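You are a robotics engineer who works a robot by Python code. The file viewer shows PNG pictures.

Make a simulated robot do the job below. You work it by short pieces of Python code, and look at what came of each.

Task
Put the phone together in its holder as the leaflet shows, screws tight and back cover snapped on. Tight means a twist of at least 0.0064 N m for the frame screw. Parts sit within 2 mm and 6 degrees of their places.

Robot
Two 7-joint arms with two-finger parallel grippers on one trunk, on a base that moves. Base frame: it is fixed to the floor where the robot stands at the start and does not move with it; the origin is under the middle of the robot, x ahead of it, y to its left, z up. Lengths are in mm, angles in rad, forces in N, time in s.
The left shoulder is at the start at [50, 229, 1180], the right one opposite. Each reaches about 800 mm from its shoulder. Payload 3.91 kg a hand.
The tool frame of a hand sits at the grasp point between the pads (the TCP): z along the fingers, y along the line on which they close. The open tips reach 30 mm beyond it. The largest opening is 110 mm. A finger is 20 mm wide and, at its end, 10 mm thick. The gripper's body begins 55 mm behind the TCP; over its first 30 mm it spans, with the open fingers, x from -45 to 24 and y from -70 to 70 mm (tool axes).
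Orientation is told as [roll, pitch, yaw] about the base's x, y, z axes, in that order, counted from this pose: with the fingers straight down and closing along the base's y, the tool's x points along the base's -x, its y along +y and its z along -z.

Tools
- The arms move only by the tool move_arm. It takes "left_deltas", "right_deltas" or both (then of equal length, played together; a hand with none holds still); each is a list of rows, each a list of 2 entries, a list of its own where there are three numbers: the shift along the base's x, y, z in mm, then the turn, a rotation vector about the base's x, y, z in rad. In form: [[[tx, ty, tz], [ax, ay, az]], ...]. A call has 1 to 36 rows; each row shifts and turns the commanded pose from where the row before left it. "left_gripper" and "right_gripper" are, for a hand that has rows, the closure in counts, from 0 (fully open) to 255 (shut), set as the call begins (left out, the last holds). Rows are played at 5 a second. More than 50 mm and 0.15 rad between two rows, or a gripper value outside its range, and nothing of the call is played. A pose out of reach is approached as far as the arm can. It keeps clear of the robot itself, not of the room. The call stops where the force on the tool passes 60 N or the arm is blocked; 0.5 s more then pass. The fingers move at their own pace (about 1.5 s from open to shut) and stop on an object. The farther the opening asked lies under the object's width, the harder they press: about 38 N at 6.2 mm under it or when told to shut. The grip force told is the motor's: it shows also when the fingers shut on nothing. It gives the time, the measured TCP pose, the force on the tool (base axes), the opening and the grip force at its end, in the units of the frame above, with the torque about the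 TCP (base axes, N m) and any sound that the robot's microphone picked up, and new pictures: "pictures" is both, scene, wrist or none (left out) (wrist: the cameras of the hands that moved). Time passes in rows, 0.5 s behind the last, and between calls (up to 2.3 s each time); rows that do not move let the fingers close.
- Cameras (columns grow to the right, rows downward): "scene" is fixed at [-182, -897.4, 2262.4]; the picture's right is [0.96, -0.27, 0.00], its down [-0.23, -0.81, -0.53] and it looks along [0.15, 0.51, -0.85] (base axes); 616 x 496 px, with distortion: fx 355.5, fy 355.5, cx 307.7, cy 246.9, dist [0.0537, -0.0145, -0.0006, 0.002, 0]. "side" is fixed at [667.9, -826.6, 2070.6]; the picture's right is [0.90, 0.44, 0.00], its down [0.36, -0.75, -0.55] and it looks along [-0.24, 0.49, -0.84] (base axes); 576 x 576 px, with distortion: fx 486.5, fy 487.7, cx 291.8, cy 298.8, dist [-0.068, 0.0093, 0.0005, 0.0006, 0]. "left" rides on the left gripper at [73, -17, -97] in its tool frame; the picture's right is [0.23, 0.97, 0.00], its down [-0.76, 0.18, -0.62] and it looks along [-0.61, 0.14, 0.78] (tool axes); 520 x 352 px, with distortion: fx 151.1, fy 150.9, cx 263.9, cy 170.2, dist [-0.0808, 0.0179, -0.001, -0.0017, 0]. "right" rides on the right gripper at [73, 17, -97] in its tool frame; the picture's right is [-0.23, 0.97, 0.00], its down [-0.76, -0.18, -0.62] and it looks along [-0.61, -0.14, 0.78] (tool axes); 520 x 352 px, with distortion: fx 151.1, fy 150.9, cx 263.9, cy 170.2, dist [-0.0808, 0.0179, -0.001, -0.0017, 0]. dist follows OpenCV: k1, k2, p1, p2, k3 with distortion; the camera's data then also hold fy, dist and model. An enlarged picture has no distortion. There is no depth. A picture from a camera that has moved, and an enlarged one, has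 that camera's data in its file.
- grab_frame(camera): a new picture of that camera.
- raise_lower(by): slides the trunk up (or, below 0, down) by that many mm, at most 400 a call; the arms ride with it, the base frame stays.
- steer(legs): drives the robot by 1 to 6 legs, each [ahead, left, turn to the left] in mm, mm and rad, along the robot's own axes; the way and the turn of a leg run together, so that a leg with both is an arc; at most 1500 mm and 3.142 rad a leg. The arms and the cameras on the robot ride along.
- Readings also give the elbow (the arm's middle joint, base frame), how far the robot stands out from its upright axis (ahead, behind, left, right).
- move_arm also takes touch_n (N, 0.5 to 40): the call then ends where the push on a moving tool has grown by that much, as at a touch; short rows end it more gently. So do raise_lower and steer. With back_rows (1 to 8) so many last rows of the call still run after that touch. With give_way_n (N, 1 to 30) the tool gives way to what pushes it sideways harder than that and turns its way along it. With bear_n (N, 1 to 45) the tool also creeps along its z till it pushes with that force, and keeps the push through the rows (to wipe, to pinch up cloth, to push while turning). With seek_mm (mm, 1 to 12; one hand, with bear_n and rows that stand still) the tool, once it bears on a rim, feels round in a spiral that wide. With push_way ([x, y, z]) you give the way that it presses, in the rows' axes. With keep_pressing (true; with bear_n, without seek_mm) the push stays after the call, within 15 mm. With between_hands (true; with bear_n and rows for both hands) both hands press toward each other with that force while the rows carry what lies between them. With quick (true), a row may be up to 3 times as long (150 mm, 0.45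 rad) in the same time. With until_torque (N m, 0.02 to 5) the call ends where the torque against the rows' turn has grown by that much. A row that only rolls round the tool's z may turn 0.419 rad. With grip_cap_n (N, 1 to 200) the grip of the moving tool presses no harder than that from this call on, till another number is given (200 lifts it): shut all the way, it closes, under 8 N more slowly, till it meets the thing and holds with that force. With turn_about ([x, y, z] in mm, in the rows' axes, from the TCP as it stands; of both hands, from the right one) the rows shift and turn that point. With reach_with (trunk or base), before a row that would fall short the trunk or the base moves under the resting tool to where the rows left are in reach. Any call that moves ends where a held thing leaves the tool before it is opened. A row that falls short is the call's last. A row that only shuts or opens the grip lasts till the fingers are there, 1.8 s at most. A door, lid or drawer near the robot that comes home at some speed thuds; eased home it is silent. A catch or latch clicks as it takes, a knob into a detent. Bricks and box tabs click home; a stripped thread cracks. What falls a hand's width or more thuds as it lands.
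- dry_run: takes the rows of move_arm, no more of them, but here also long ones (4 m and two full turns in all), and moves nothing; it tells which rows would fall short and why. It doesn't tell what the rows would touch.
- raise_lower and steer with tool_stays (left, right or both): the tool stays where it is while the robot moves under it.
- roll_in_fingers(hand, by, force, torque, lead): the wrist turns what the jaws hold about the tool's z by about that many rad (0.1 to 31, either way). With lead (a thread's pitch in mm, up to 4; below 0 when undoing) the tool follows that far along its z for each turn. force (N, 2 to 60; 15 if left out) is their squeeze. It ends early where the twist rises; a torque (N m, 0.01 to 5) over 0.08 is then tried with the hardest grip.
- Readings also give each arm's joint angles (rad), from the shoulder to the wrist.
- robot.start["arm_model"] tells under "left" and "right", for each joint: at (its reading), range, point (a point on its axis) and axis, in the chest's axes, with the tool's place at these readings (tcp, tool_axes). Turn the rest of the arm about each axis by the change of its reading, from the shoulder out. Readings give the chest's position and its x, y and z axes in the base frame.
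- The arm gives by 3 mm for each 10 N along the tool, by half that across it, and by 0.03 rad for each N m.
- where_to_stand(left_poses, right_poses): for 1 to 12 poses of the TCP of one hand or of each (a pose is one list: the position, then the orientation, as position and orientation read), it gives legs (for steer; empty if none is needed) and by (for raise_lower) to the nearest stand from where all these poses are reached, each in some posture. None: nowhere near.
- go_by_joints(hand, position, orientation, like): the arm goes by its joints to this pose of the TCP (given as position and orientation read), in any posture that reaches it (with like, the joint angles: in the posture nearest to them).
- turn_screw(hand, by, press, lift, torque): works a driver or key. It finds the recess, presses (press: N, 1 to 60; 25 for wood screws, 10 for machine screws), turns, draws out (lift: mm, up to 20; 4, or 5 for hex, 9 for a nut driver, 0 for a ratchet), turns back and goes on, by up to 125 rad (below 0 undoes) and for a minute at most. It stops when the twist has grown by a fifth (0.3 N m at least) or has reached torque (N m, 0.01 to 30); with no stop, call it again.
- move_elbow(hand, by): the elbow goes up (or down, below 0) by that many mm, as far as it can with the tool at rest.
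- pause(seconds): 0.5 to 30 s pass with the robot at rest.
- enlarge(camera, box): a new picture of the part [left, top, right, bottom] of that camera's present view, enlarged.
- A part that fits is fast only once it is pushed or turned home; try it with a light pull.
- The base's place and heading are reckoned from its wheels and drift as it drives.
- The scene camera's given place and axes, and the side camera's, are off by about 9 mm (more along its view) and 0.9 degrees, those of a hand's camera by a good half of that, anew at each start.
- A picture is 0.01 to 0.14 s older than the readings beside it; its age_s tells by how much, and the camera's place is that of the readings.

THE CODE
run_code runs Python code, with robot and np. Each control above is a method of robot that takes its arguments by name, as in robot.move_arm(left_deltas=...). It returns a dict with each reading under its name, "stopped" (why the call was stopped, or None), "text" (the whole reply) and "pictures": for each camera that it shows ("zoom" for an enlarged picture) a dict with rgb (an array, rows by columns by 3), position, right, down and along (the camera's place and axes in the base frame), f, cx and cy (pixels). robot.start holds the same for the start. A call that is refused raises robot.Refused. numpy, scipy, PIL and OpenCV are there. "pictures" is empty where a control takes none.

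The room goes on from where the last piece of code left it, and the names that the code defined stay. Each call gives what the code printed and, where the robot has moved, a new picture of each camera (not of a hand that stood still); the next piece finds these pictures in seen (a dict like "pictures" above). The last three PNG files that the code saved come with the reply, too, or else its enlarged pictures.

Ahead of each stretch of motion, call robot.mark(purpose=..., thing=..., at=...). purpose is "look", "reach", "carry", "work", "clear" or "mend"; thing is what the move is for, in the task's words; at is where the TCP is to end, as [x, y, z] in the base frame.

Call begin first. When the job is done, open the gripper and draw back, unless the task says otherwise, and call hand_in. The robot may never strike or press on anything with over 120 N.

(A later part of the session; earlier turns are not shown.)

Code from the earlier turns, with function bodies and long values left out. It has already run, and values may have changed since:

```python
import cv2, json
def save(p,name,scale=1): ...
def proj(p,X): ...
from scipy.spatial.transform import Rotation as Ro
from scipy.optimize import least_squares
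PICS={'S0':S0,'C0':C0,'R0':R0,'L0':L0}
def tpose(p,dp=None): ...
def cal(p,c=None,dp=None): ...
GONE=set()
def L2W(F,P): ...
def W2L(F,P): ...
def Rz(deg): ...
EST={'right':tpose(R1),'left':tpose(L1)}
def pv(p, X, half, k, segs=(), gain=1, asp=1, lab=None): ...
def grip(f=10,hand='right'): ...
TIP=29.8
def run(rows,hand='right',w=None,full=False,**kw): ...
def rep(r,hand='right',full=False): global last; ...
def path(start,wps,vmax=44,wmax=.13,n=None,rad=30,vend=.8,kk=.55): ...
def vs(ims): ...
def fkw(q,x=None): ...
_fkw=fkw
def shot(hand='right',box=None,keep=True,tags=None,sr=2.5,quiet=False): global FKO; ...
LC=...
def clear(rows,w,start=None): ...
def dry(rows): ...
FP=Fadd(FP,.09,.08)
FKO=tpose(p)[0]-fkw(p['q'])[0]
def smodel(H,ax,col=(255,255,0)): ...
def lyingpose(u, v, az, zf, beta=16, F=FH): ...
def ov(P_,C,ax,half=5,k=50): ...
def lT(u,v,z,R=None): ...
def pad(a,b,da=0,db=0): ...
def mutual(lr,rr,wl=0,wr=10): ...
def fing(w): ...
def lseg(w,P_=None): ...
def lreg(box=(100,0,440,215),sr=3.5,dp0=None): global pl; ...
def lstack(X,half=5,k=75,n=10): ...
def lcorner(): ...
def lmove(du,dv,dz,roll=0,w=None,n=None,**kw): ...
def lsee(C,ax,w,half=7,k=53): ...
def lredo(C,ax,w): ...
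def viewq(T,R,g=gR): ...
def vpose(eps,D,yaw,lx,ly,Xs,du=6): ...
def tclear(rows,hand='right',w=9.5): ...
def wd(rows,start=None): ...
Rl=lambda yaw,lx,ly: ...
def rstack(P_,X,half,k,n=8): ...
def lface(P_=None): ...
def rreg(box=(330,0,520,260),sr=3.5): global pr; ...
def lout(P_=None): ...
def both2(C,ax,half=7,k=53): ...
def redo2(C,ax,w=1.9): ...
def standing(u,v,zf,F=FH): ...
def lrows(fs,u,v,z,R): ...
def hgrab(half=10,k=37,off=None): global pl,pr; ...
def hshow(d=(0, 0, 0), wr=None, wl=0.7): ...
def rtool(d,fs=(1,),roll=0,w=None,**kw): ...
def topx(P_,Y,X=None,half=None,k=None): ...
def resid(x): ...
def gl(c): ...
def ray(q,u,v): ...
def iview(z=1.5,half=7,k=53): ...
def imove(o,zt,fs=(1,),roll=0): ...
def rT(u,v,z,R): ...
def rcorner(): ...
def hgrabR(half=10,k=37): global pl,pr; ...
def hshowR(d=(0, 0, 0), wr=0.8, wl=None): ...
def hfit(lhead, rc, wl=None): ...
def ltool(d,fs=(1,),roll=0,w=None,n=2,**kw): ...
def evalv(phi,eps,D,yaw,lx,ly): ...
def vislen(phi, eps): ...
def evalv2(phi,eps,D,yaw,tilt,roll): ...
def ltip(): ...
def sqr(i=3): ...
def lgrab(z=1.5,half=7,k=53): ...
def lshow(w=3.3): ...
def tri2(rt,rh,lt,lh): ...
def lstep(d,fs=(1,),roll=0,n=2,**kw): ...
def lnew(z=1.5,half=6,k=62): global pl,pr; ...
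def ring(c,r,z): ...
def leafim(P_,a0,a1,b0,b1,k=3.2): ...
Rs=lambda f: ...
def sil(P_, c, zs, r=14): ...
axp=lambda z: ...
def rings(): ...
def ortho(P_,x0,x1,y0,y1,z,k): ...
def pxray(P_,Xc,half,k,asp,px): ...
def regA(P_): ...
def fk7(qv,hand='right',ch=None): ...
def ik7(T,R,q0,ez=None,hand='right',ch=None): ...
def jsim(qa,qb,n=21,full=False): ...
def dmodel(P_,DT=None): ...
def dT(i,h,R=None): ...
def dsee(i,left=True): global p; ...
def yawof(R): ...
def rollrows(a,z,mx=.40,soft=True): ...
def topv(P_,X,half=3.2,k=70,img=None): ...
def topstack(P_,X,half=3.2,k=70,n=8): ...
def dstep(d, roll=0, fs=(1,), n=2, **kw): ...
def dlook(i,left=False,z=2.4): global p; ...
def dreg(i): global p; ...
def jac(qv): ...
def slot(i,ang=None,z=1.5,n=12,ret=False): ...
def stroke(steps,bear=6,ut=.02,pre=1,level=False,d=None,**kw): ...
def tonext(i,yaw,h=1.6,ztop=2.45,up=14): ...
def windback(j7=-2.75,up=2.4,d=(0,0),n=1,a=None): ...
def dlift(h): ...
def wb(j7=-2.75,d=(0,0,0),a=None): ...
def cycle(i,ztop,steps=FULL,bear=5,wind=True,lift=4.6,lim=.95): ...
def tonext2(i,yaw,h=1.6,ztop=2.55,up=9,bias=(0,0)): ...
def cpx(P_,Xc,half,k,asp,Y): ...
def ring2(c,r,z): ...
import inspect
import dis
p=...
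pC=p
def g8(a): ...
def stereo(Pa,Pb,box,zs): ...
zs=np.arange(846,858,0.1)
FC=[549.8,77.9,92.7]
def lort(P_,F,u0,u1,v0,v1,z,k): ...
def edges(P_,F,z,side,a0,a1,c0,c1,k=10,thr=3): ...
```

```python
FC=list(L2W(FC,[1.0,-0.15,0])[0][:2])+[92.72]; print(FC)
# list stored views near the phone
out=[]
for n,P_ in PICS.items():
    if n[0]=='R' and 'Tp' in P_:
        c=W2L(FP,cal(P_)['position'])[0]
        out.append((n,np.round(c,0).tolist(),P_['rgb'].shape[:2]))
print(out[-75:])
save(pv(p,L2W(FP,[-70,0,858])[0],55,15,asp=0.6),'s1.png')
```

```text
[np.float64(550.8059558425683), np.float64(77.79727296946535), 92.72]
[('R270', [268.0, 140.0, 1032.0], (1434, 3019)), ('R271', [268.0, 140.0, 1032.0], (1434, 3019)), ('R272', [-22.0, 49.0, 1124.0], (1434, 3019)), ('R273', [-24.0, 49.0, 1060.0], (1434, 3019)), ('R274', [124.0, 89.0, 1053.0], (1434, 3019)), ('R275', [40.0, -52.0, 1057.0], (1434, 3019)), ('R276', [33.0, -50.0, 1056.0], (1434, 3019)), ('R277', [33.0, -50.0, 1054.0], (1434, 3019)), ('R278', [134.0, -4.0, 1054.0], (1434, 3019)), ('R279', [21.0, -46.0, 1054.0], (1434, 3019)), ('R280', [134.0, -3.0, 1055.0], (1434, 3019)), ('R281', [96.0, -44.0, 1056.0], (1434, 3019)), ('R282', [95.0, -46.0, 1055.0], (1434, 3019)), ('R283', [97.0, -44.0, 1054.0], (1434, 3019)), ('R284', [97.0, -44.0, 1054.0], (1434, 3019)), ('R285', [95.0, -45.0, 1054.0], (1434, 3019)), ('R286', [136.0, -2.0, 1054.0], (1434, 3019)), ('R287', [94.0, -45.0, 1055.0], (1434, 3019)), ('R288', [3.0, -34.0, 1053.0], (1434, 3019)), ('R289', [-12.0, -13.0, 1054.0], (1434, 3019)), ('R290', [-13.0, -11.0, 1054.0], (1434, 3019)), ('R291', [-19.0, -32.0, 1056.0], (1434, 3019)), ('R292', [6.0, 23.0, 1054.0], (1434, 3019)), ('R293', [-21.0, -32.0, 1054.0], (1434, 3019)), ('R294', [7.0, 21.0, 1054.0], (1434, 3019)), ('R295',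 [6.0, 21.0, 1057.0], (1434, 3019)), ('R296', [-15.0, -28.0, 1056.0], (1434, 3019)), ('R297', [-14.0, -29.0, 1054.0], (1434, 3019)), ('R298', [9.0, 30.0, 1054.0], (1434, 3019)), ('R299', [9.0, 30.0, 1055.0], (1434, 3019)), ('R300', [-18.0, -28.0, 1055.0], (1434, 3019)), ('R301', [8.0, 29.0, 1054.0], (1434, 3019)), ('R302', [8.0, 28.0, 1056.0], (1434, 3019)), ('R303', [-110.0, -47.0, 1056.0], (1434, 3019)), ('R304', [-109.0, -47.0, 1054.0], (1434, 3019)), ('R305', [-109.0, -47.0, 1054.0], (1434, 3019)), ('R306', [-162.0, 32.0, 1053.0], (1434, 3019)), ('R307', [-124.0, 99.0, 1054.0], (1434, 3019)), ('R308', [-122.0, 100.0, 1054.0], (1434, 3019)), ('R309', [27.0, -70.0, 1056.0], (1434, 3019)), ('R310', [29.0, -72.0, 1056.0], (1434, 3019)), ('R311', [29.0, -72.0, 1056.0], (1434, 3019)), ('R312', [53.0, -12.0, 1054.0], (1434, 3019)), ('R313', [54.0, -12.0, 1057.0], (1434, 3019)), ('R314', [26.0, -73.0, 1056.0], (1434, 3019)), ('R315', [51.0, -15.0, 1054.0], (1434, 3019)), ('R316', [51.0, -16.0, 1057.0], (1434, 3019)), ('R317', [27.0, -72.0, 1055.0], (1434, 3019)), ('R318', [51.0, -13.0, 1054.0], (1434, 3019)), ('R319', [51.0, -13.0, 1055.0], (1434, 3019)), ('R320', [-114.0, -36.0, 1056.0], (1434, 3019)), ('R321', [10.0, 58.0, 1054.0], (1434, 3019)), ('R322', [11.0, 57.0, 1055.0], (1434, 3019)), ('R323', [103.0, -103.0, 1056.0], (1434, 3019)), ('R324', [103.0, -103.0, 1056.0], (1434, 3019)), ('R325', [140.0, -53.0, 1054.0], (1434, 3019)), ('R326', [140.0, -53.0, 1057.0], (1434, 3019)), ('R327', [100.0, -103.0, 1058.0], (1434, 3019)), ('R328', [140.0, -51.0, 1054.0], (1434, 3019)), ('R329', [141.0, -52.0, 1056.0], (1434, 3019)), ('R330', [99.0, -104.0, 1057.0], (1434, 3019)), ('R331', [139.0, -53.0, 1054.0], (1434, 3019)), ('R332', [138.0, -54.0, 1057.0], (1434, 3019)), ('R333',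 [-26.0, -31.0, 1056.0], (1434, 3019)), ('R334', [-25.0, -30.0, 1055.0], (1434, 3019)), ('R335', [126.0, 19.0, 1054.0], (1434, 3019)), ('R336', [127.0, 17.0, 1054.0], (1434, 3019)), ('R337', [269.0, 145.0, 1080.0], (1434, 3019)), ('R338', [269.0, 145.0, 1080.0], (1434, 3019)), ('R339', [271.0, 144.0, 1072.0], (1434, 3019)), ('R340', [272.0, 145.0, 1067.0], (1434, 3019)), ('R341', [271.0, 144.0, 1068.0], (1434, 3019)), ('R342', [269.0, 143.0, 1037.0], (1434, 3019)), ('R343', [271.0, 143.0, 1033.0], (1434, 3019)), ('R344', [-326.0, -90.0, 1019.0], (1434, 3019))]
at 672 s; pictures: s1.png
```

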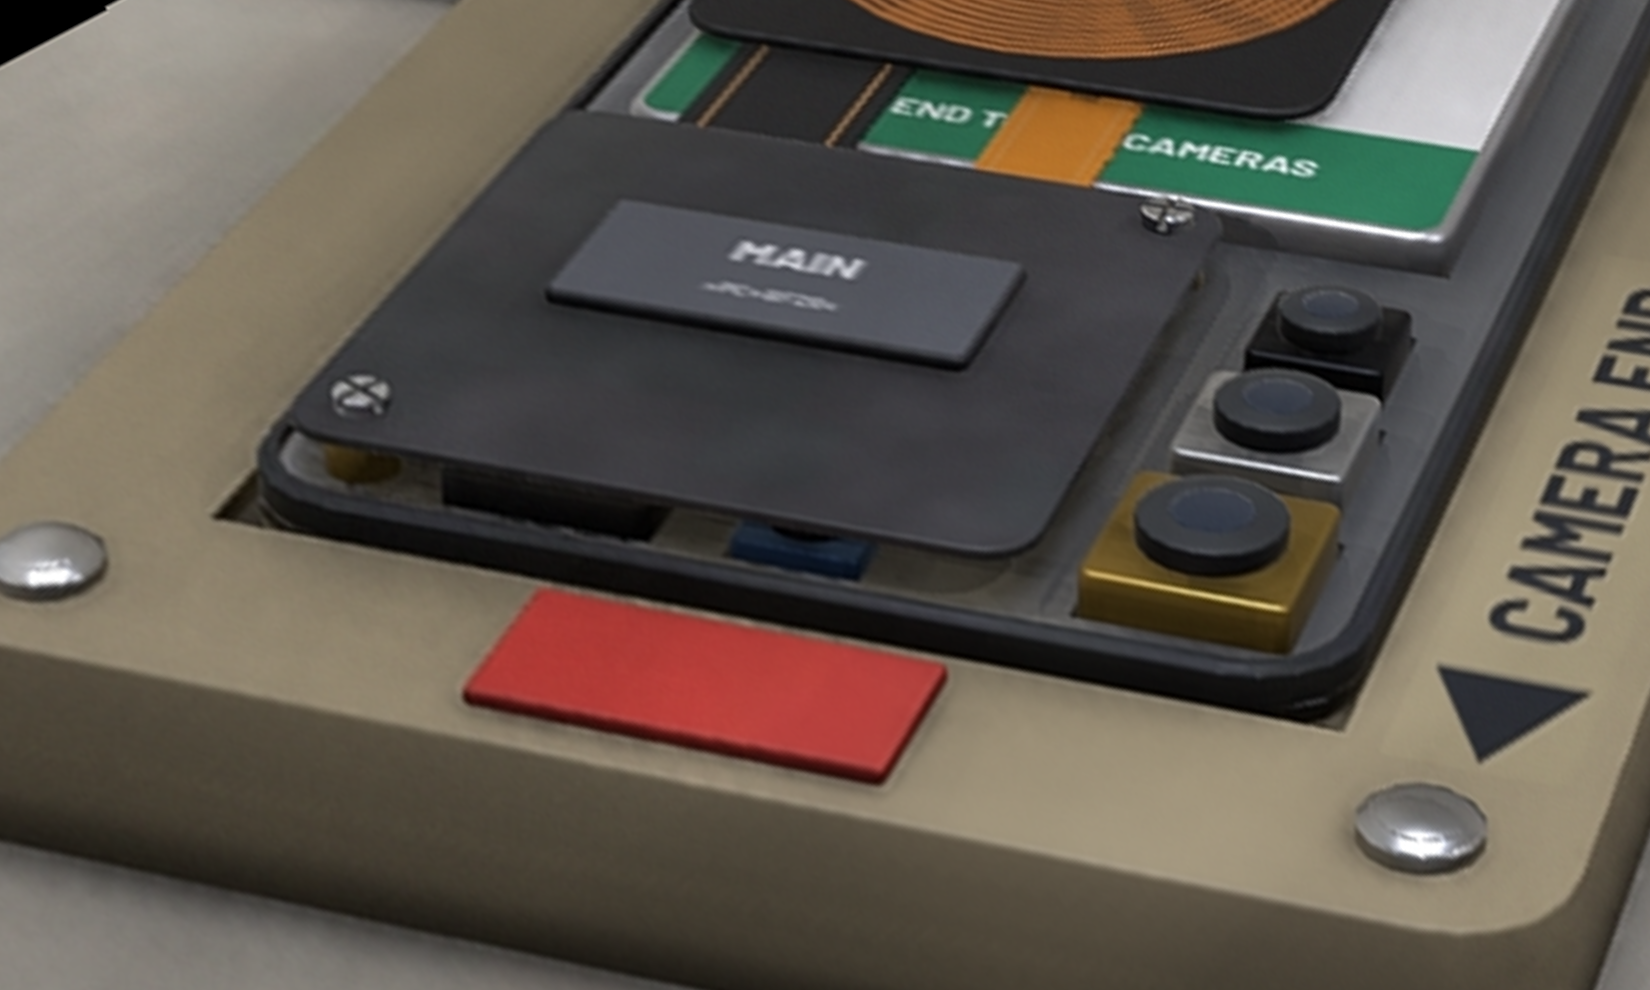

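```python
EST['right']=tpose(p)
print(EST['right'][0], Ro.from_matrix(EST['right'][1]@Rz(2.72).T).as_rotvec())
Tg=L2W(FC,[-3,0,844.6+TIP])[0]
rows=path(EST['right'],[(Tg+[0,0,14],Rz(2.72)),(Tg+[0,0,1.0],Rz(2.72))],vmax=26,rad=8)
print(np.round([r_[0] for r_ in rows],1))
robot.mark(purpose='reach',thing='back cover',at=Tg.tolist())
r=run(rows,w=94)
p=shot(); T_,R_=tpose(p)
print(W2L(FC,T_),'tip z',T_[2]-TIP, Ro.from_matrix(R_@Rz(2.72).T).as_rotvec())
save(p,'s1.png',0.6)
```

```text
[538.41  77.07 922.5 ] [ 0.  0. -0.]
[[  1.2   0.1  -4.5]
 [  2.8   0.2 -10. ]
 [  4.6   0.3 -17.9]
 [  0.7   0.   -8.6]
 [  0.    0.   -4.1]
 [  0.    0.   -1.9]]
t 673.8 pos [548.3, 76.3, 875.0] F [-0.6, -0.7, 0.5] M [-0.01, 0.01, -0.02] w 94.4 g 0.0
R345 n 4 med 0.69 TCP [548.63  77.5  874.87] -fk [-0.09  0.22  0.09] vs aim [ 0.82 -0.15 -0.53] e [  3.63   2.43 -10.82]
[[ -2.19  -0.19 874.87]] tip z 845.0711284877343 [ 0.  0. -0.]
at 674 s; pictures: scene, right, side, s1.png
```

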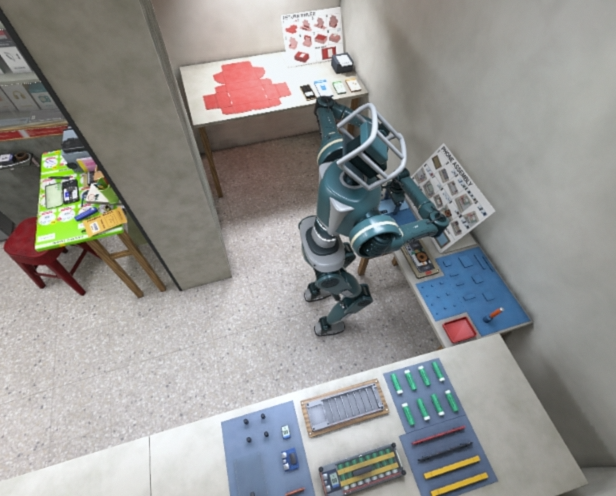

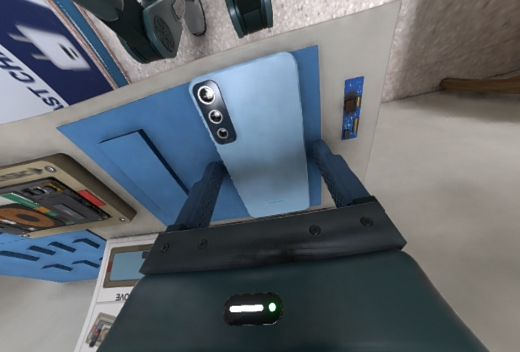

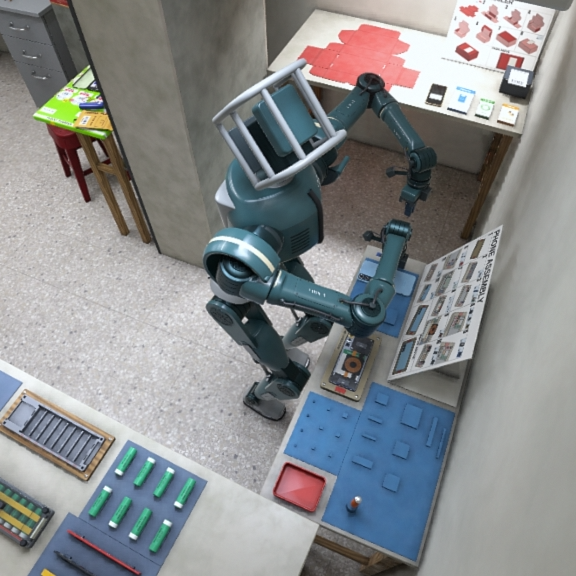

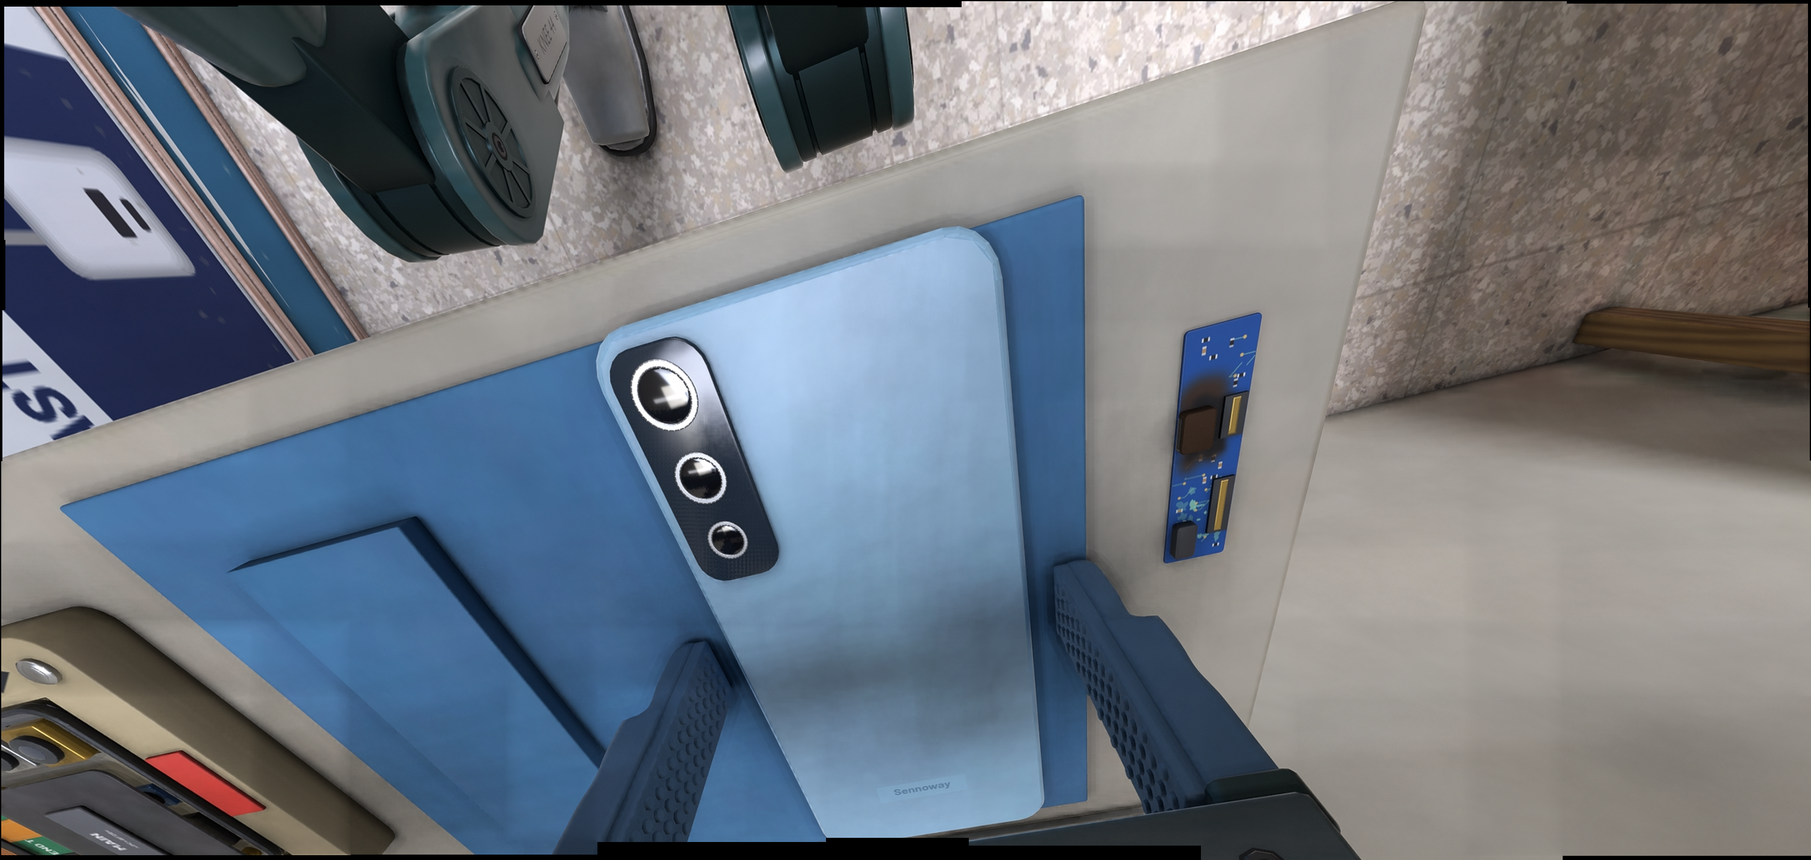

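```python
pC2=p
r=grip(15)
p=shot(); pC3=p
# ---- cover model (origin: middle of its top face)
HW,HL=40.18,84.78
def cort(P_,Rw,tw,u0,u1,v0,v1,z,k):
    us=u0+np.arange(int(round((u1-u0)*k)))/k;vv=v0+np.arange(int(round((v1-v0)*k)))/k
    U,V=np.meshgrid(us,vv)
    W_=np.c_[U.ravel(),V.ravel(),np.full(U.size,z)]@Rw.T+tw
    uv=proj(cal(P_),W_).reshape(len(vv),len(us),2).astype(np.float32)
    return cv2.remap(P_['rgb'],uv[...,0],uv[...,1],cv2.INTER_CUBIC).astype(np.float32),us,vv
def cframe(F,z):
    o=L2W(F,[0,0,z])[0]; return np.c_[L2W(F,[1,0,z])[0]-o,L2W(F,[0,1,z])[0]-o,[0,0,1]],o
RC0,tC0=cframe(FC,851.4); print(np.linalg.det(RC0))
def lensfit(P_,Rw,tw,c,r_):
    c=np.array(c,float)
    for it in range(2):
        A,us,vv=cort(P_,Rw,tw,c[0]-9,c[0]+9,c[1]-9,c[1]+9,1.75,12); G=cv2.GaussianBlur(A.mean(2),(0,0),1.0)
        pts=[]
        rr=np.arange(r_-1.0,r_+1.0,0.04)
        for t in np.linspace(0,2*np.pi,90,endpoint=False):
            pr_=cv2.remap(G,((9+rr*np.cos(t))*12).astype(np.float32)[None],((9+rr*np.sin(t))*12).astype(np.float32)[None],cv2.INTER_LINEAR)[0]
            g=-np.gradient(pr_); i=np.argmax(g)
            if g[i]>2: pts.append(c+rr[i]*np.array([np.cos(t),np.sin(t)]))
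        pts=np.array(pts)
        s=least_squares(lambda x:np.linalg.norm(pts-x[:2],axis=1)-x[2],[*c,r_],loss='soft_l1',f_scale=0.05); c=s.x[:2]; r_=s.x[2]
    return c,r_
LENS=[lensfit(pC,RC0,tC0,c,r_) for c,r_ in [((-71.9,-27.5),6.3),((-55.2,-27.5),5.4),((-40.5,-27.5),4.5)]]
print(LENS)
for n in ['R2','R4']: print([lensfit(PICS[n],RC0,tC0,c,r_) for c,r_ in LENS])
TXT=cort(pC,RC0,tC0,52,61,-13,13,0,10)[0].mean(2)
save(vs([cort(P_,RC0,tC0,-90,90,-45,45,0,7)[0][::-1].clip(0,255) for P_ in (pC,p)]),'s1.png')
```

```text
t 675.2 pos [548.4, 77.3, 874.4] F [-0.04, 0.17, -0.01] M [-0.02, 0.0, 0.0] w 79.2 g 12.9
R346 n 4 med 2.31 TCP [548.34  77.49 874.79] -fk [-0.07  0.16 -0.08] vs aim [ 0.53 -0.16 -0.61] e [  3.34   2.42 -10.9 ]
0.9999999999999988
[(array([-72.33, -27.13]), np.float64(6.253321676072775)), (array([-55.76, -27.09]), np.float64(5.368176743920819)), (array([-41.14, -27.12]), np.float64(4.482039882672414))]
[(array([-72.34, -27.07]), np.float64(6.340277446456376)), (array([-55.8 , -27.08]), np.float64(5.441132873220678)), (array([-41.21, -27.05]), np.float64(4.572741541667033))]
[(array([-72.32, -27.04]), np.float64(6.344833461373334)), (array([-55.74, -26.98]), np.float64(5.478941612047896)), (array([-41.21, -27.01]), np.float64(4.555916930629254))]
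at 675 s; pictures: scene, right, side, s1.png
```

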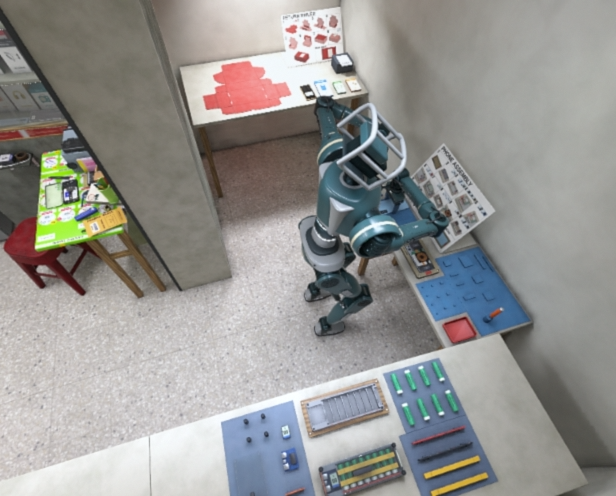

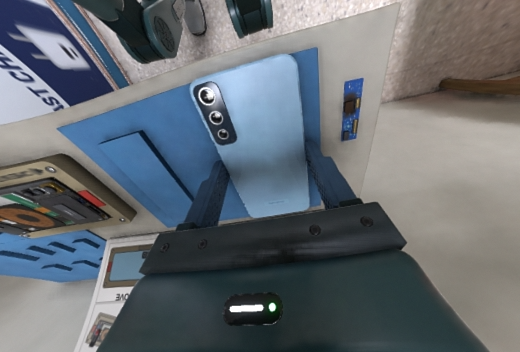

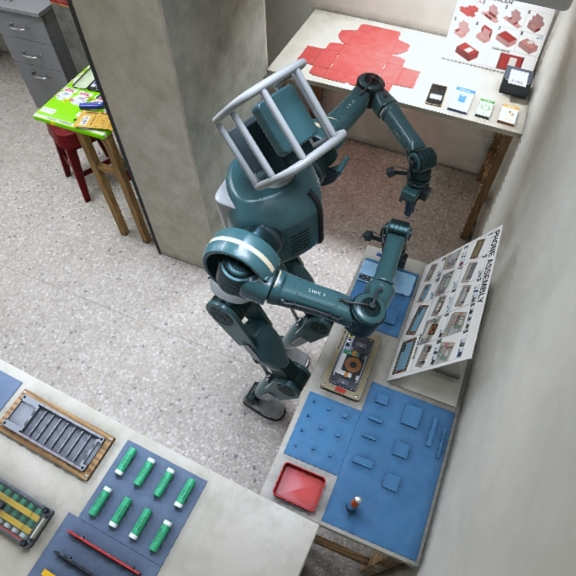

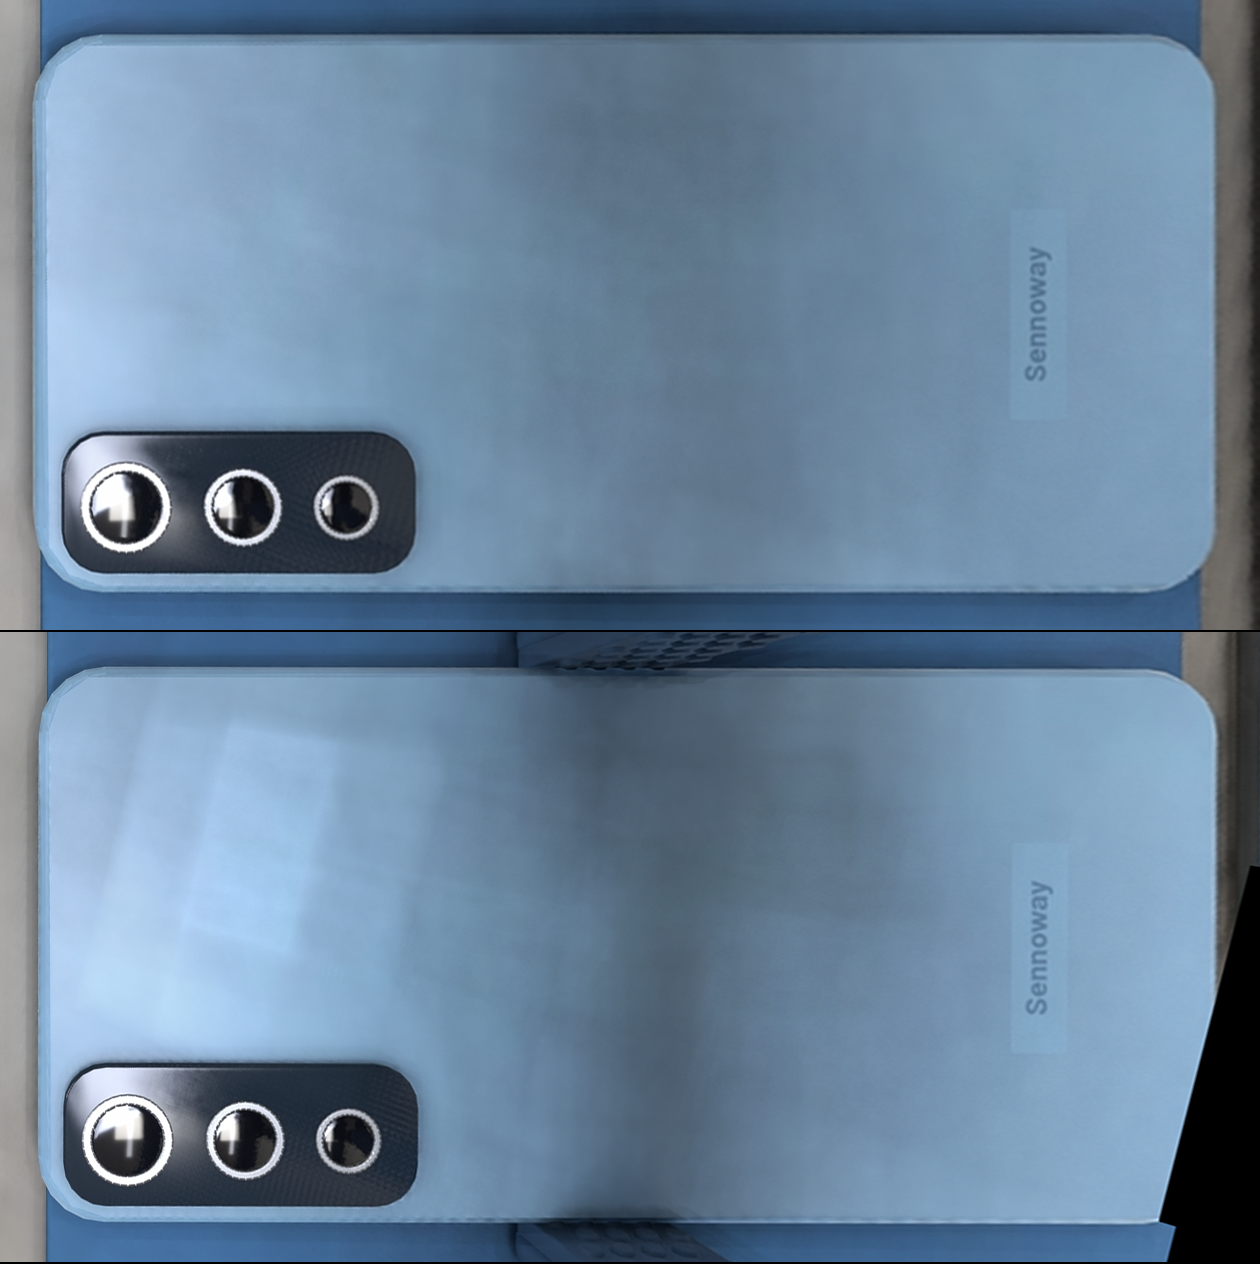

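```python
LENS=[(np.array([-72.33,-27.09]),6.28),(np.array([-55.77,-27.07]),5.4),(np.array([-41.18,-27.08]),4.52)]
def edge1(P_,Rw,tw,side,a0,a1,c,z,half=0.9):
    if side=='v':
        A,us,vv=cort(P_,Rw,tw,a0,a1,c-half-.3,c+half+.3,z,20); A=A.mean(1); cc=vv
    else:
        A,us,vv=cort(P_,Rw,tw,c-half-.3,c+half+.3,a0,a1,z,20); A=A.mean(0); cc=us
    g=np.linalg.norm(np.gradient(A,axis=0),axis=1); g=np.convolve(g,[.25,.5,.25],'same'); g[:5]=0; g[-5:]=0
    i=int(np.argmax(g)); 
    if i<=5 or i>=len(g)-6 or g[i]<2.5: return None
    return cc[i]+0.5*(g[i-1]-g[i+1])/(g[i-1]-2*g[i]+g[i+1])/20
def hp(A): return cv2.GaussianBlur(A,(0,0),1.2)-cv2.GaussianBlur(A,(0,0),10)
def cfit(P_,Rw,tw,its=2,verbose=True,prior=(2,0.02)):
    C=cal(P_)['position']; R00,t00=Rw.copy(),tw.copy()
    for it in range(its):
        obs=[]  # (model point, world point on ray, mask, weight)
        for c,r_ in LENS:
            try:
                c2,_=lensfit(P_,Rw,tw,c,r_); obs.append((np.r_[c,1.75],Rw@np.r_[c2,1.75]+tw,(0,1),1/0.06))
            except Exception: pass
        B=cort(P_,Rw,tw,50,63,-15,15,0,10)[0].mean(2)
        m_=cv2.matchTemplate(hp(B),hp(TXT),cv2.TM_CCOEFF_NORMED); _,mx,_,(i,j)=cv2.minMaxLoc(m_)
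        if mx>0.5 and 0<i<m_.shape[1]-1 and 0<j<m_.shape[0]-1:
            di=0.5*(m_[j,i-1]-m_[j,i+1])/(m_[j,i-1]-2*m_[j,i]+m_[j,i+1]); dj=0.5*(m_[j-1,i]-m_[j+1,i])/(m_[j-1,i]-2*m_[j,i]+m_[j+1,i])
            obs.append((np.array([56.5,0,0]),Rw@np.array([56.5+(i+di)/10-2,(j+dj)/10-2,0])+tw,(0,1),1/0.08))
        cl=Rw.T@(C-tw)
        for s in (1,-1):
            for a in [(-72,-58),(-55,-40),(-38,-22),(35,50),(55,70)]:
                e_=edge1(P_,Rw,tw,'v',*a,s*HW,-1.4)
                if e_ is not None: obs.append((np.array([np.mean(a),s*HW,-1.4]),Rw@np.array([np.mean(a),e_,-1.4])+tw,(1,),1/0.08))
        for a in [(-28,-14),(-8,8),(14,28)]:
            z_=-8.4 if cl[0]<-HL else -1.4
            e_=edge1(P_,Rw,tw,'u',*a,-HL,z_)
            if e_ is not None: obs.append((np.array([-HL,np.mean(a),z_]),Rw@np.array([e_,np.mean(a),z_])+tw,(0,),1/0.08))
            e_=edge1(P_,Rw,tw,'u',*a,HL-0.89,-0.4)
            if e_ is not None and a[0]>-10: obs.append((np.array([HL-0.89,np.mean(a),-0.4]),Rw@np.array([e_,np.mean(a),-0.4])+tw,(0,),1/0.25))
        def res(x,raw=False):
            R2=Ro.from_rotvec(x[3:]).as_matrix()@Rw; t2=tw+x[:3]; c_=R2.T@(C-t2); o_=[]
            for m,w_,mask,wt in obs:
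                q_=R2.T@(w_-t2); s_=(m[2]-c_[2])/(q_[2]-c_[2]); h_=c_+s_*(q_-c_)
                o_+=[(h_[k]-m[k])*(1 if raw else wt) for k in mask]
            if raw: return np.array(o_)
            return np.r_[o_,(t2-t00)/prior[0],Ro.from_matrix(R2@R00.T).as_rotvec()/prior[1]]
        s=least_squares(res,np.zeros(6),loss='soft_l1',x_scale=[1,1,1,.01,.01,.01])
        rr_=res(s.x,True)
        Rw=Ro.from_rotvec(s.x[3:]).as_matrix()@Rw; tw=tw+s.x[:3]
    if verbose: print(len(obs),'obs; rms %.2f max %.2f'%(rr_.std(),abs(rr_).max()))
    return Rw,tw
def crel(Rw,tw,F):
    R_,o=cframe(F,0); a=Ro.from_matrix(R_.T@Rw).as_rotvec(); d=R_.T@(tw-o)
    print('cover u %.2f v %.2f top z %.2f | about u %.4f about v %.4f yaw %.2f deg | +u end dz %.2f, +v side dz %.2f'%(*d,a[0],a[1],np.degrees(a[2]),-a[1]*HL,a[0]*HW))
    return d,a
for P_ in (pC,pC2,pC3):
    Rw,tw=cfit(P_,RC0,tC0); crel(Rw,tw,FC)
T_,R_=tpose(pC3); CH=(R_.T@Rw,R_.T@(tw-T_)); print(CH)
np.set_printoptions(precision=4); print(CH[0]); np.set_printoptions(precision=2)
```

```text
19 obs; rms 0.04 max 0.10
cover u -0.04 v -0.00 top z 851.46 | about u 0.0020 about v 0.0005 yaw 0.01 deg | +u end dz -0.05, +v side dz 0.08
19 obs; rms 0.06 max 0.18
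cover u -0.37 v -0.10 top z 851.32 | about u 0.0034 about v 0.0007 yaw 0.05 deg | +u end dz -0.06, +v side dz 0.14
19 obs; rms 0.06 max 0.21
cover u 0.33 v -0.15 top z 851.33 | about u 0.0060 about v 0.0011 yaw -0.12 deg | +u end dz -0.09, +v side dz 0.24
(array([[-1.  , -0.  , -0.  ],
       [-0.  ,  1.  , -0.01],
       [ 0.  , -0.01, -1.  ]]), array([-2.82,  0.02, 23.45]))
[[-1.     -0.0003 -0.0005]
 [-0.0003  1.     -0.0051]
 [ 0.0005 -0.0051 -1.    ]]
at 675 s; pictures: none, as the robot has not moved
```

```python
CH=(Ro.from_rotvec([0.003,0,0]).as_matrix()@CH[0] if abs((Ro.from_rotvec([0.003,0,0]).as_matrix()@CH[0])[1,2])<abs(CH[0][1,2]) else Ro.from_rotvec([-0.003,0,0]).as_matrix()@CH[0],CH[1])
def ctcp(F,z):
    Rw,tw=cframe(F,z); R_=Rw@CH[0].T; return tw-R_@CH[1],R_
GONE.add('cov')
EST['right']=tpose(pC3); T0,R0_=EST['right']
Tg,Rg=ctcp(FP,876.5); print(Tg,yawof(Rg))
wps=[(T0+[0,0,34],R0_),(np.array([549,20,922.]),Rz(-10)),(np.array([556,-160,926.]),Rz(-72)),(Tg+[0,0,20],Rg),(Tg,Rg)]
rows=path(EST['right'],wps,vmax=36,rad=14)
pos=T0+np.cumsum([r_[0] for r_ in rows],0); print(np.round(pos,0).tolist())
clear(rows,80); wd(rows); dry(rows)
# cover corners against the leaflet plane
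Rr=R0_.copy(); mn=[]
print(LC)
for r_,q_ in zip(rows,pos):
    Rr=Ro.from_rotvec(r_[1]).as_matrix()@Rr
    cs=np.array([[a*HL,b*HW,-8.4] for a in (1,-1) for b in (1,-1)])@(Rr@CH[0]).T+q_+Rr@CH[1]
    mn.append((round(cs[:,0].max()),round(cs[:,2].min())))
print(mn)
```

```text
[ 559.84 -227.74  899.95] -87.28479739783953
[[548.0, 77.0, 881.0], [548.0, 77.0, 896.0], [548.0, 66.0, 911.0], [549.0, 32.0, 919.0], [550.0, 6.0, 922.0], [550.0, -16.0, 923.0], [551.0, -37.0, 923.0], [552.0, -59.0, 924.0], [553.0, -80.0, 924.0], [554.0, -102.0, 925.0], [555.0, -124.0, 925.0], [555.0, -145.0, 926.0], [557.0, -171.0, 925.0], [558.0, -204.0, 922.0], [560.0, -226.0, 917.0], [560.0, -228.0, 908.0], [560.0, -228.0, 903.0], [560.0, -228.0, 900.0], [560.0, -228.0, 900.0]]
19 rows; clearance {'leaflet': (61.5, 18), 'wall': (251.5, 11), 'driver': (317.9, 18), 'table': (3.6, 0)}
wrist distance [472. 469. 457. 431. 411. 397. 383. 370. 358. 346. 336. 327. 318. 310. 308. 310. 311. 312. 312.]
every row is in reach
[[ 797.22  183.87 1104.93]
 [ 818.86 -232.61 1101.34]
 [ 667.4  -241.2   846.43]
 [ 647.08  178.89  846.16]]
[(638, 849), (638, 864), (636, 879), (641, 887), (645, 890), (647, 891), (647, 891), (646, 892), (644, 892), (639, 893), (634, 893), (627, 894), (619, 893), (611, 890), (604, 885), (604, 876), (604, 871), (604, 869), (604, 868)]
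at 675 s; pictures: scene, side
```

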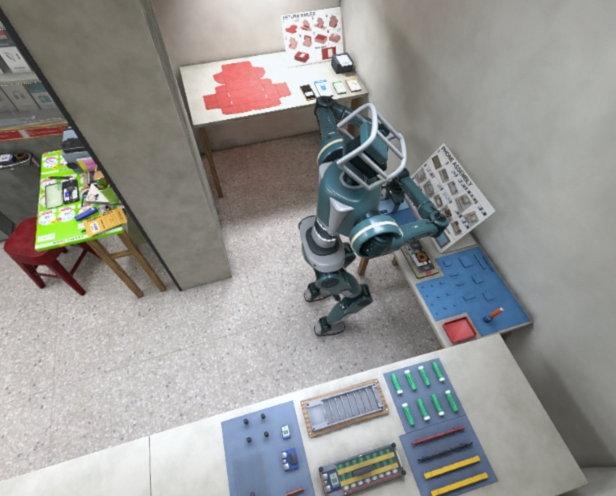

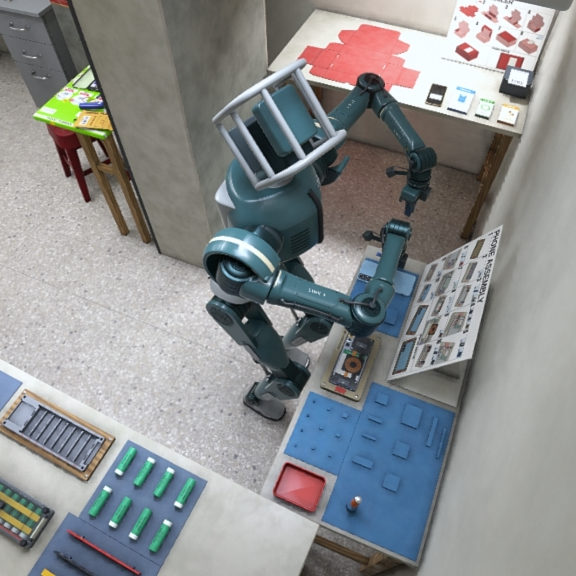

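```python
Tg,Rg=ctcp(FP,879)
wps[-2:]=[(Tg+[0,0,18],Rg),(Tg,Rg)]
rows=path(EST['right'],wps,vmax=36,rad=14)
robot.mark(purpose='carry',thing='back cover',at=ctcp(FP,865.3)[0].tolist())
r=run(rows)
p=shot(); T_,R_=tpose(p)
crel(R_@CH[0],T_+R_@CH[1],FP)
Rw,tw=cfit(p,R_@CH[0],T_+R_@CH[1]); crel(Rw,tw,FP)
print(R_.T@(tw-T_))
save(p,'s1.png',0.6)
```

```text
t 679.2 pos [557.2, -227.9, 903.0] F [-0.2, 0.8, -0.8] M [0.01, -0.02, 0.0] w 79.2 g 13.8
Traceback (most recent call last):
  File "code491", line 7, in <module>
    p=shot(); T_,R_=tpose(p)
  File "code63", line 4, in fkw
    x=KX if x is None else x;T,A=fk('right',np.array(q)+x[:7]);Cq=Ro.from_rotvec(x[10:13]).as_matrix()@CH
                                                                  ~~~~~~~~~~~~~~~~~~~~~~~~~~~~~~~~~~~~^~~
ValueError: setting an array element with a sequence. The requested array has an inhomogeneous shape after 2 dimensions. The detected shape was (2, 3) + inhomogeneous part.
at 679 s; pictures: scene, right, side, 15670_zoom.png, 15671_zoom.png, 15672_zoom.png
```

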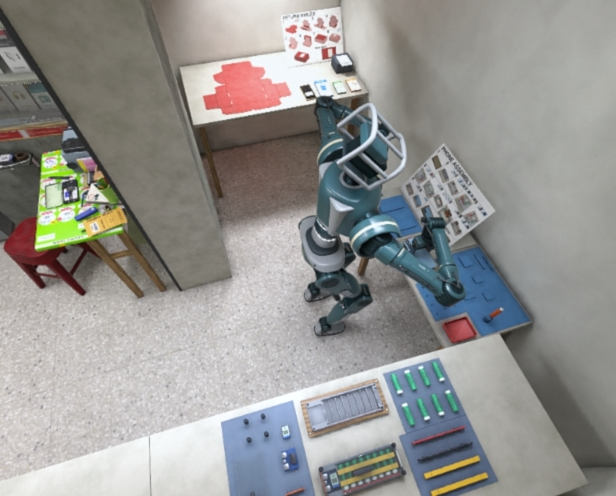

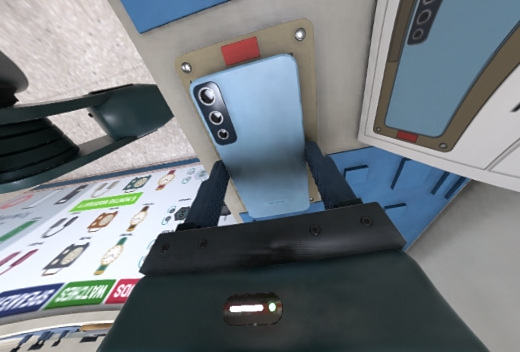

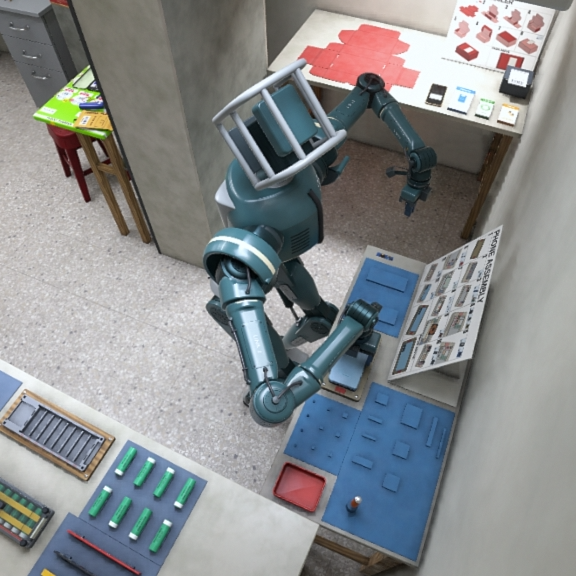

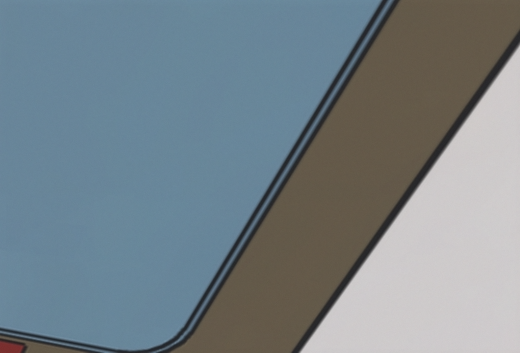

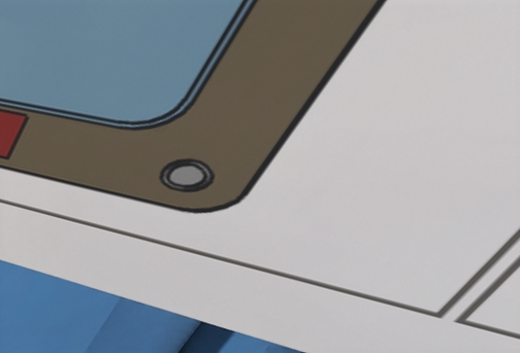

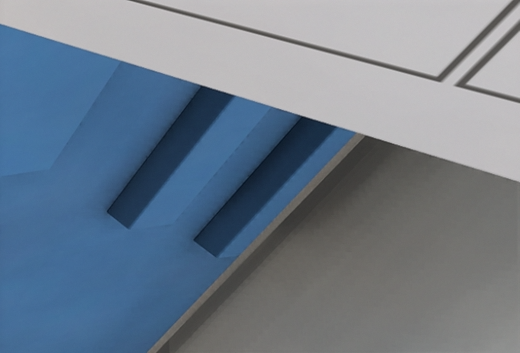

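```python
CVH=CH
def ctcp(F,z):
    Rw,tw=cframe(F,z); R_=Rw@CVH[0].T; return tw-R_@CVH[1],R_
import types
def gl(c):
    s={i.argval for i in dis.get_instructions(c) if i.opname=='LOAD_GLOBAL'}
    for k in c.co_consts:
        if hasattr(k,'co_code'): s|=gl(k)
    return s
mine={'CH','HW','HL','FC','RC0','TXT','LENS','edges','hp','g8','stereo','cort','cframe','lort','Tg','Rg','Rw','tw','X','a','o','m','z','up','wps','pos','D','sg','im','out','T0','R0_','cs','mn','Rr','gl','time','dis','glob','os','zs','ims','c','f','n','h','r_','q_','P_','T_','R_','pC','crel','cfit','ctcp','edge1','lensfit'}
for n_,f_ in list(globals().items()):
    if isinstance(f_,types.FunctionType) and int(''.join(ch for ch in f_.__code__.co_filename if ch.isdigit()) or 9999)<468 and f_.__code__.co_filename.startswith('code'):
        s_=gl(f_.__code__)&mine
        if s_: print(n_,f_.__code__.co_filename,s_)
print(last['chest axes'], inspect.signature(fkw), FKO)
for nm,M_ in [('T',np.array(last['chest axes']).T),('N',np.array(last['chest axes']))]:
    CH=M_
    for n_ in ['R344','R345','R346']:
        P_=PICS[n_]; a_=fkw(P_['q'],P_['chest']); print(nm,n_,tpose(P_)[0]-a_[0], P_['Tp']-a_[0])
```

```text
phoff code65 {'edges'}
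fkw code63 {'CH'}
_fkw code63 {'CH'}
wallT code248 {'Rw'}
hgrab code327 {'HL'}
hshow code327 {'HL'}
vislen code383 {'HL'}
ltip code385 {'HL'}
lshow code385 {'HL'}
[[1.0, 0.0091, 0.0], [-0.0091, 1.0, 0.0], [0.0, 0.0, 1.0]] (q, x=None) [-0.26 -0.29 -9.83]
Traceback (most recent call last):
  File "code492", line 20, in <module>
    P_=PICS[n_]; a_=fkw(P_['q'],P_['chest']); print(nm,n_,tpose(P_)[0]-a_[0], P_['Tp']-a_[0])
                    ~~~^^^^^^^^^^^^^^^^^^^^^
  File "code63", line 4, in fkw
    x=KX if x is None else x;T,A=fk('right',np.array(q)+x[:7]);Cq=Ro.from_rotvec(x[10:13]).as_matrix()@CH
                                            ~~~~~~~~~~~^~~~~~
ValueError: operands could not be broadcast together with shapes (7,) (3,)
at 679 s; pictures: none, as the robot has not moved
```

```python
print(gl(fkw.__code__),gl(_fkw.__code__), gl(shot.__code__))
for nm,M_ in [('T',np.array(last['chest axes']).T),('N',np.array(last['chest axes']))]:
    CH=M_
    for n_ in ['R344','R345','R346']:
        P_=PICS[n_]; a_=fkw(P_['q']); print(nm,n_,tpose(P_)[0]-a_[0]-FKO, P_['chest'])
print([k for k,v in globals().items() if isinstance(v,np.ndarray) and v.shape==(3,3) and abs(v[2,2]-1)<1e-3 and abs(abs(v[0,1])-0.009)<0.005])
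```

```text
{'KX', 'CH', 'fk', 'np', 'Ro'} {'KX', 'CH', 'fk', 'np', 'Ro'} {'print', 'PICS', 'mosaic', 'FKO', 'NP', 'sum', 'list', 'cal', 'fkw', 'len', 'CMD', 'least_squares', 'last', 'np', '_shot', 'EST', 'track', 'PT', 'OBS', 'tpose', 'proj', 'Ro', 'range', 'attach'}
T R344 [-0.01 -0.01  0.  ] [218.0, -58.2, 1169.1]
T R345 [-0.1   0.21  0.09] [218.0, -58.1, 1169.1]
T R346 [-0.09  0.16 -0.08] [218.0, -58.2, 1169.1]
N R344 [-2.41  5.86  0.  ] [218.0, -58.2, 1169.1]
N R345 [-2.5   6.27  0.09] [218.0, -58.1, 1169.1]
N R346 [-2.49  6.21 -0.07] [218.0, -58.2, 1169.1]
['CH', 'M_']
at 679 s; pictures: none, as the robot has not moved
```

```python
CH=np.array(last['chest axes']).T
p=shot(); T_,R_=tpose(p)
crel(R_@CVH[0],T_+R_@CVH[1],FP)
Rw,tw=cfit(p,R_@CVH[0],T_+R_@CVH[1]); crel(Rw,tw,FP)
print(R_.T@(tw-T_))
save(p,'s1.png',0.6)
```

```text
R348 n 10 med 0.34 TCP [ 558.18 -228.39  903.54] -fk [-0.19  0.75 -0.27] vs aim [-1.66 -0.65  1.09] e [ 1.69  1.77 -9.81]
cover u 0.62 v -1.74 top z 880.10 | about u -0.0031 about v -0.0022 yaw 0.51 deg | +u end dz 0.19, +v side dz -0.13
19 obs; rms 0.06 max 0.22
cover u 0.57 v -1.78 top z 880.14 | about u 0.0022 about v -0.0018 yaw 0.51 deg | +u end dz 0.15, +v side dz 0.09
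[-2.76 -0.02 23.41]
at 679 s; pictures: s1.png
```

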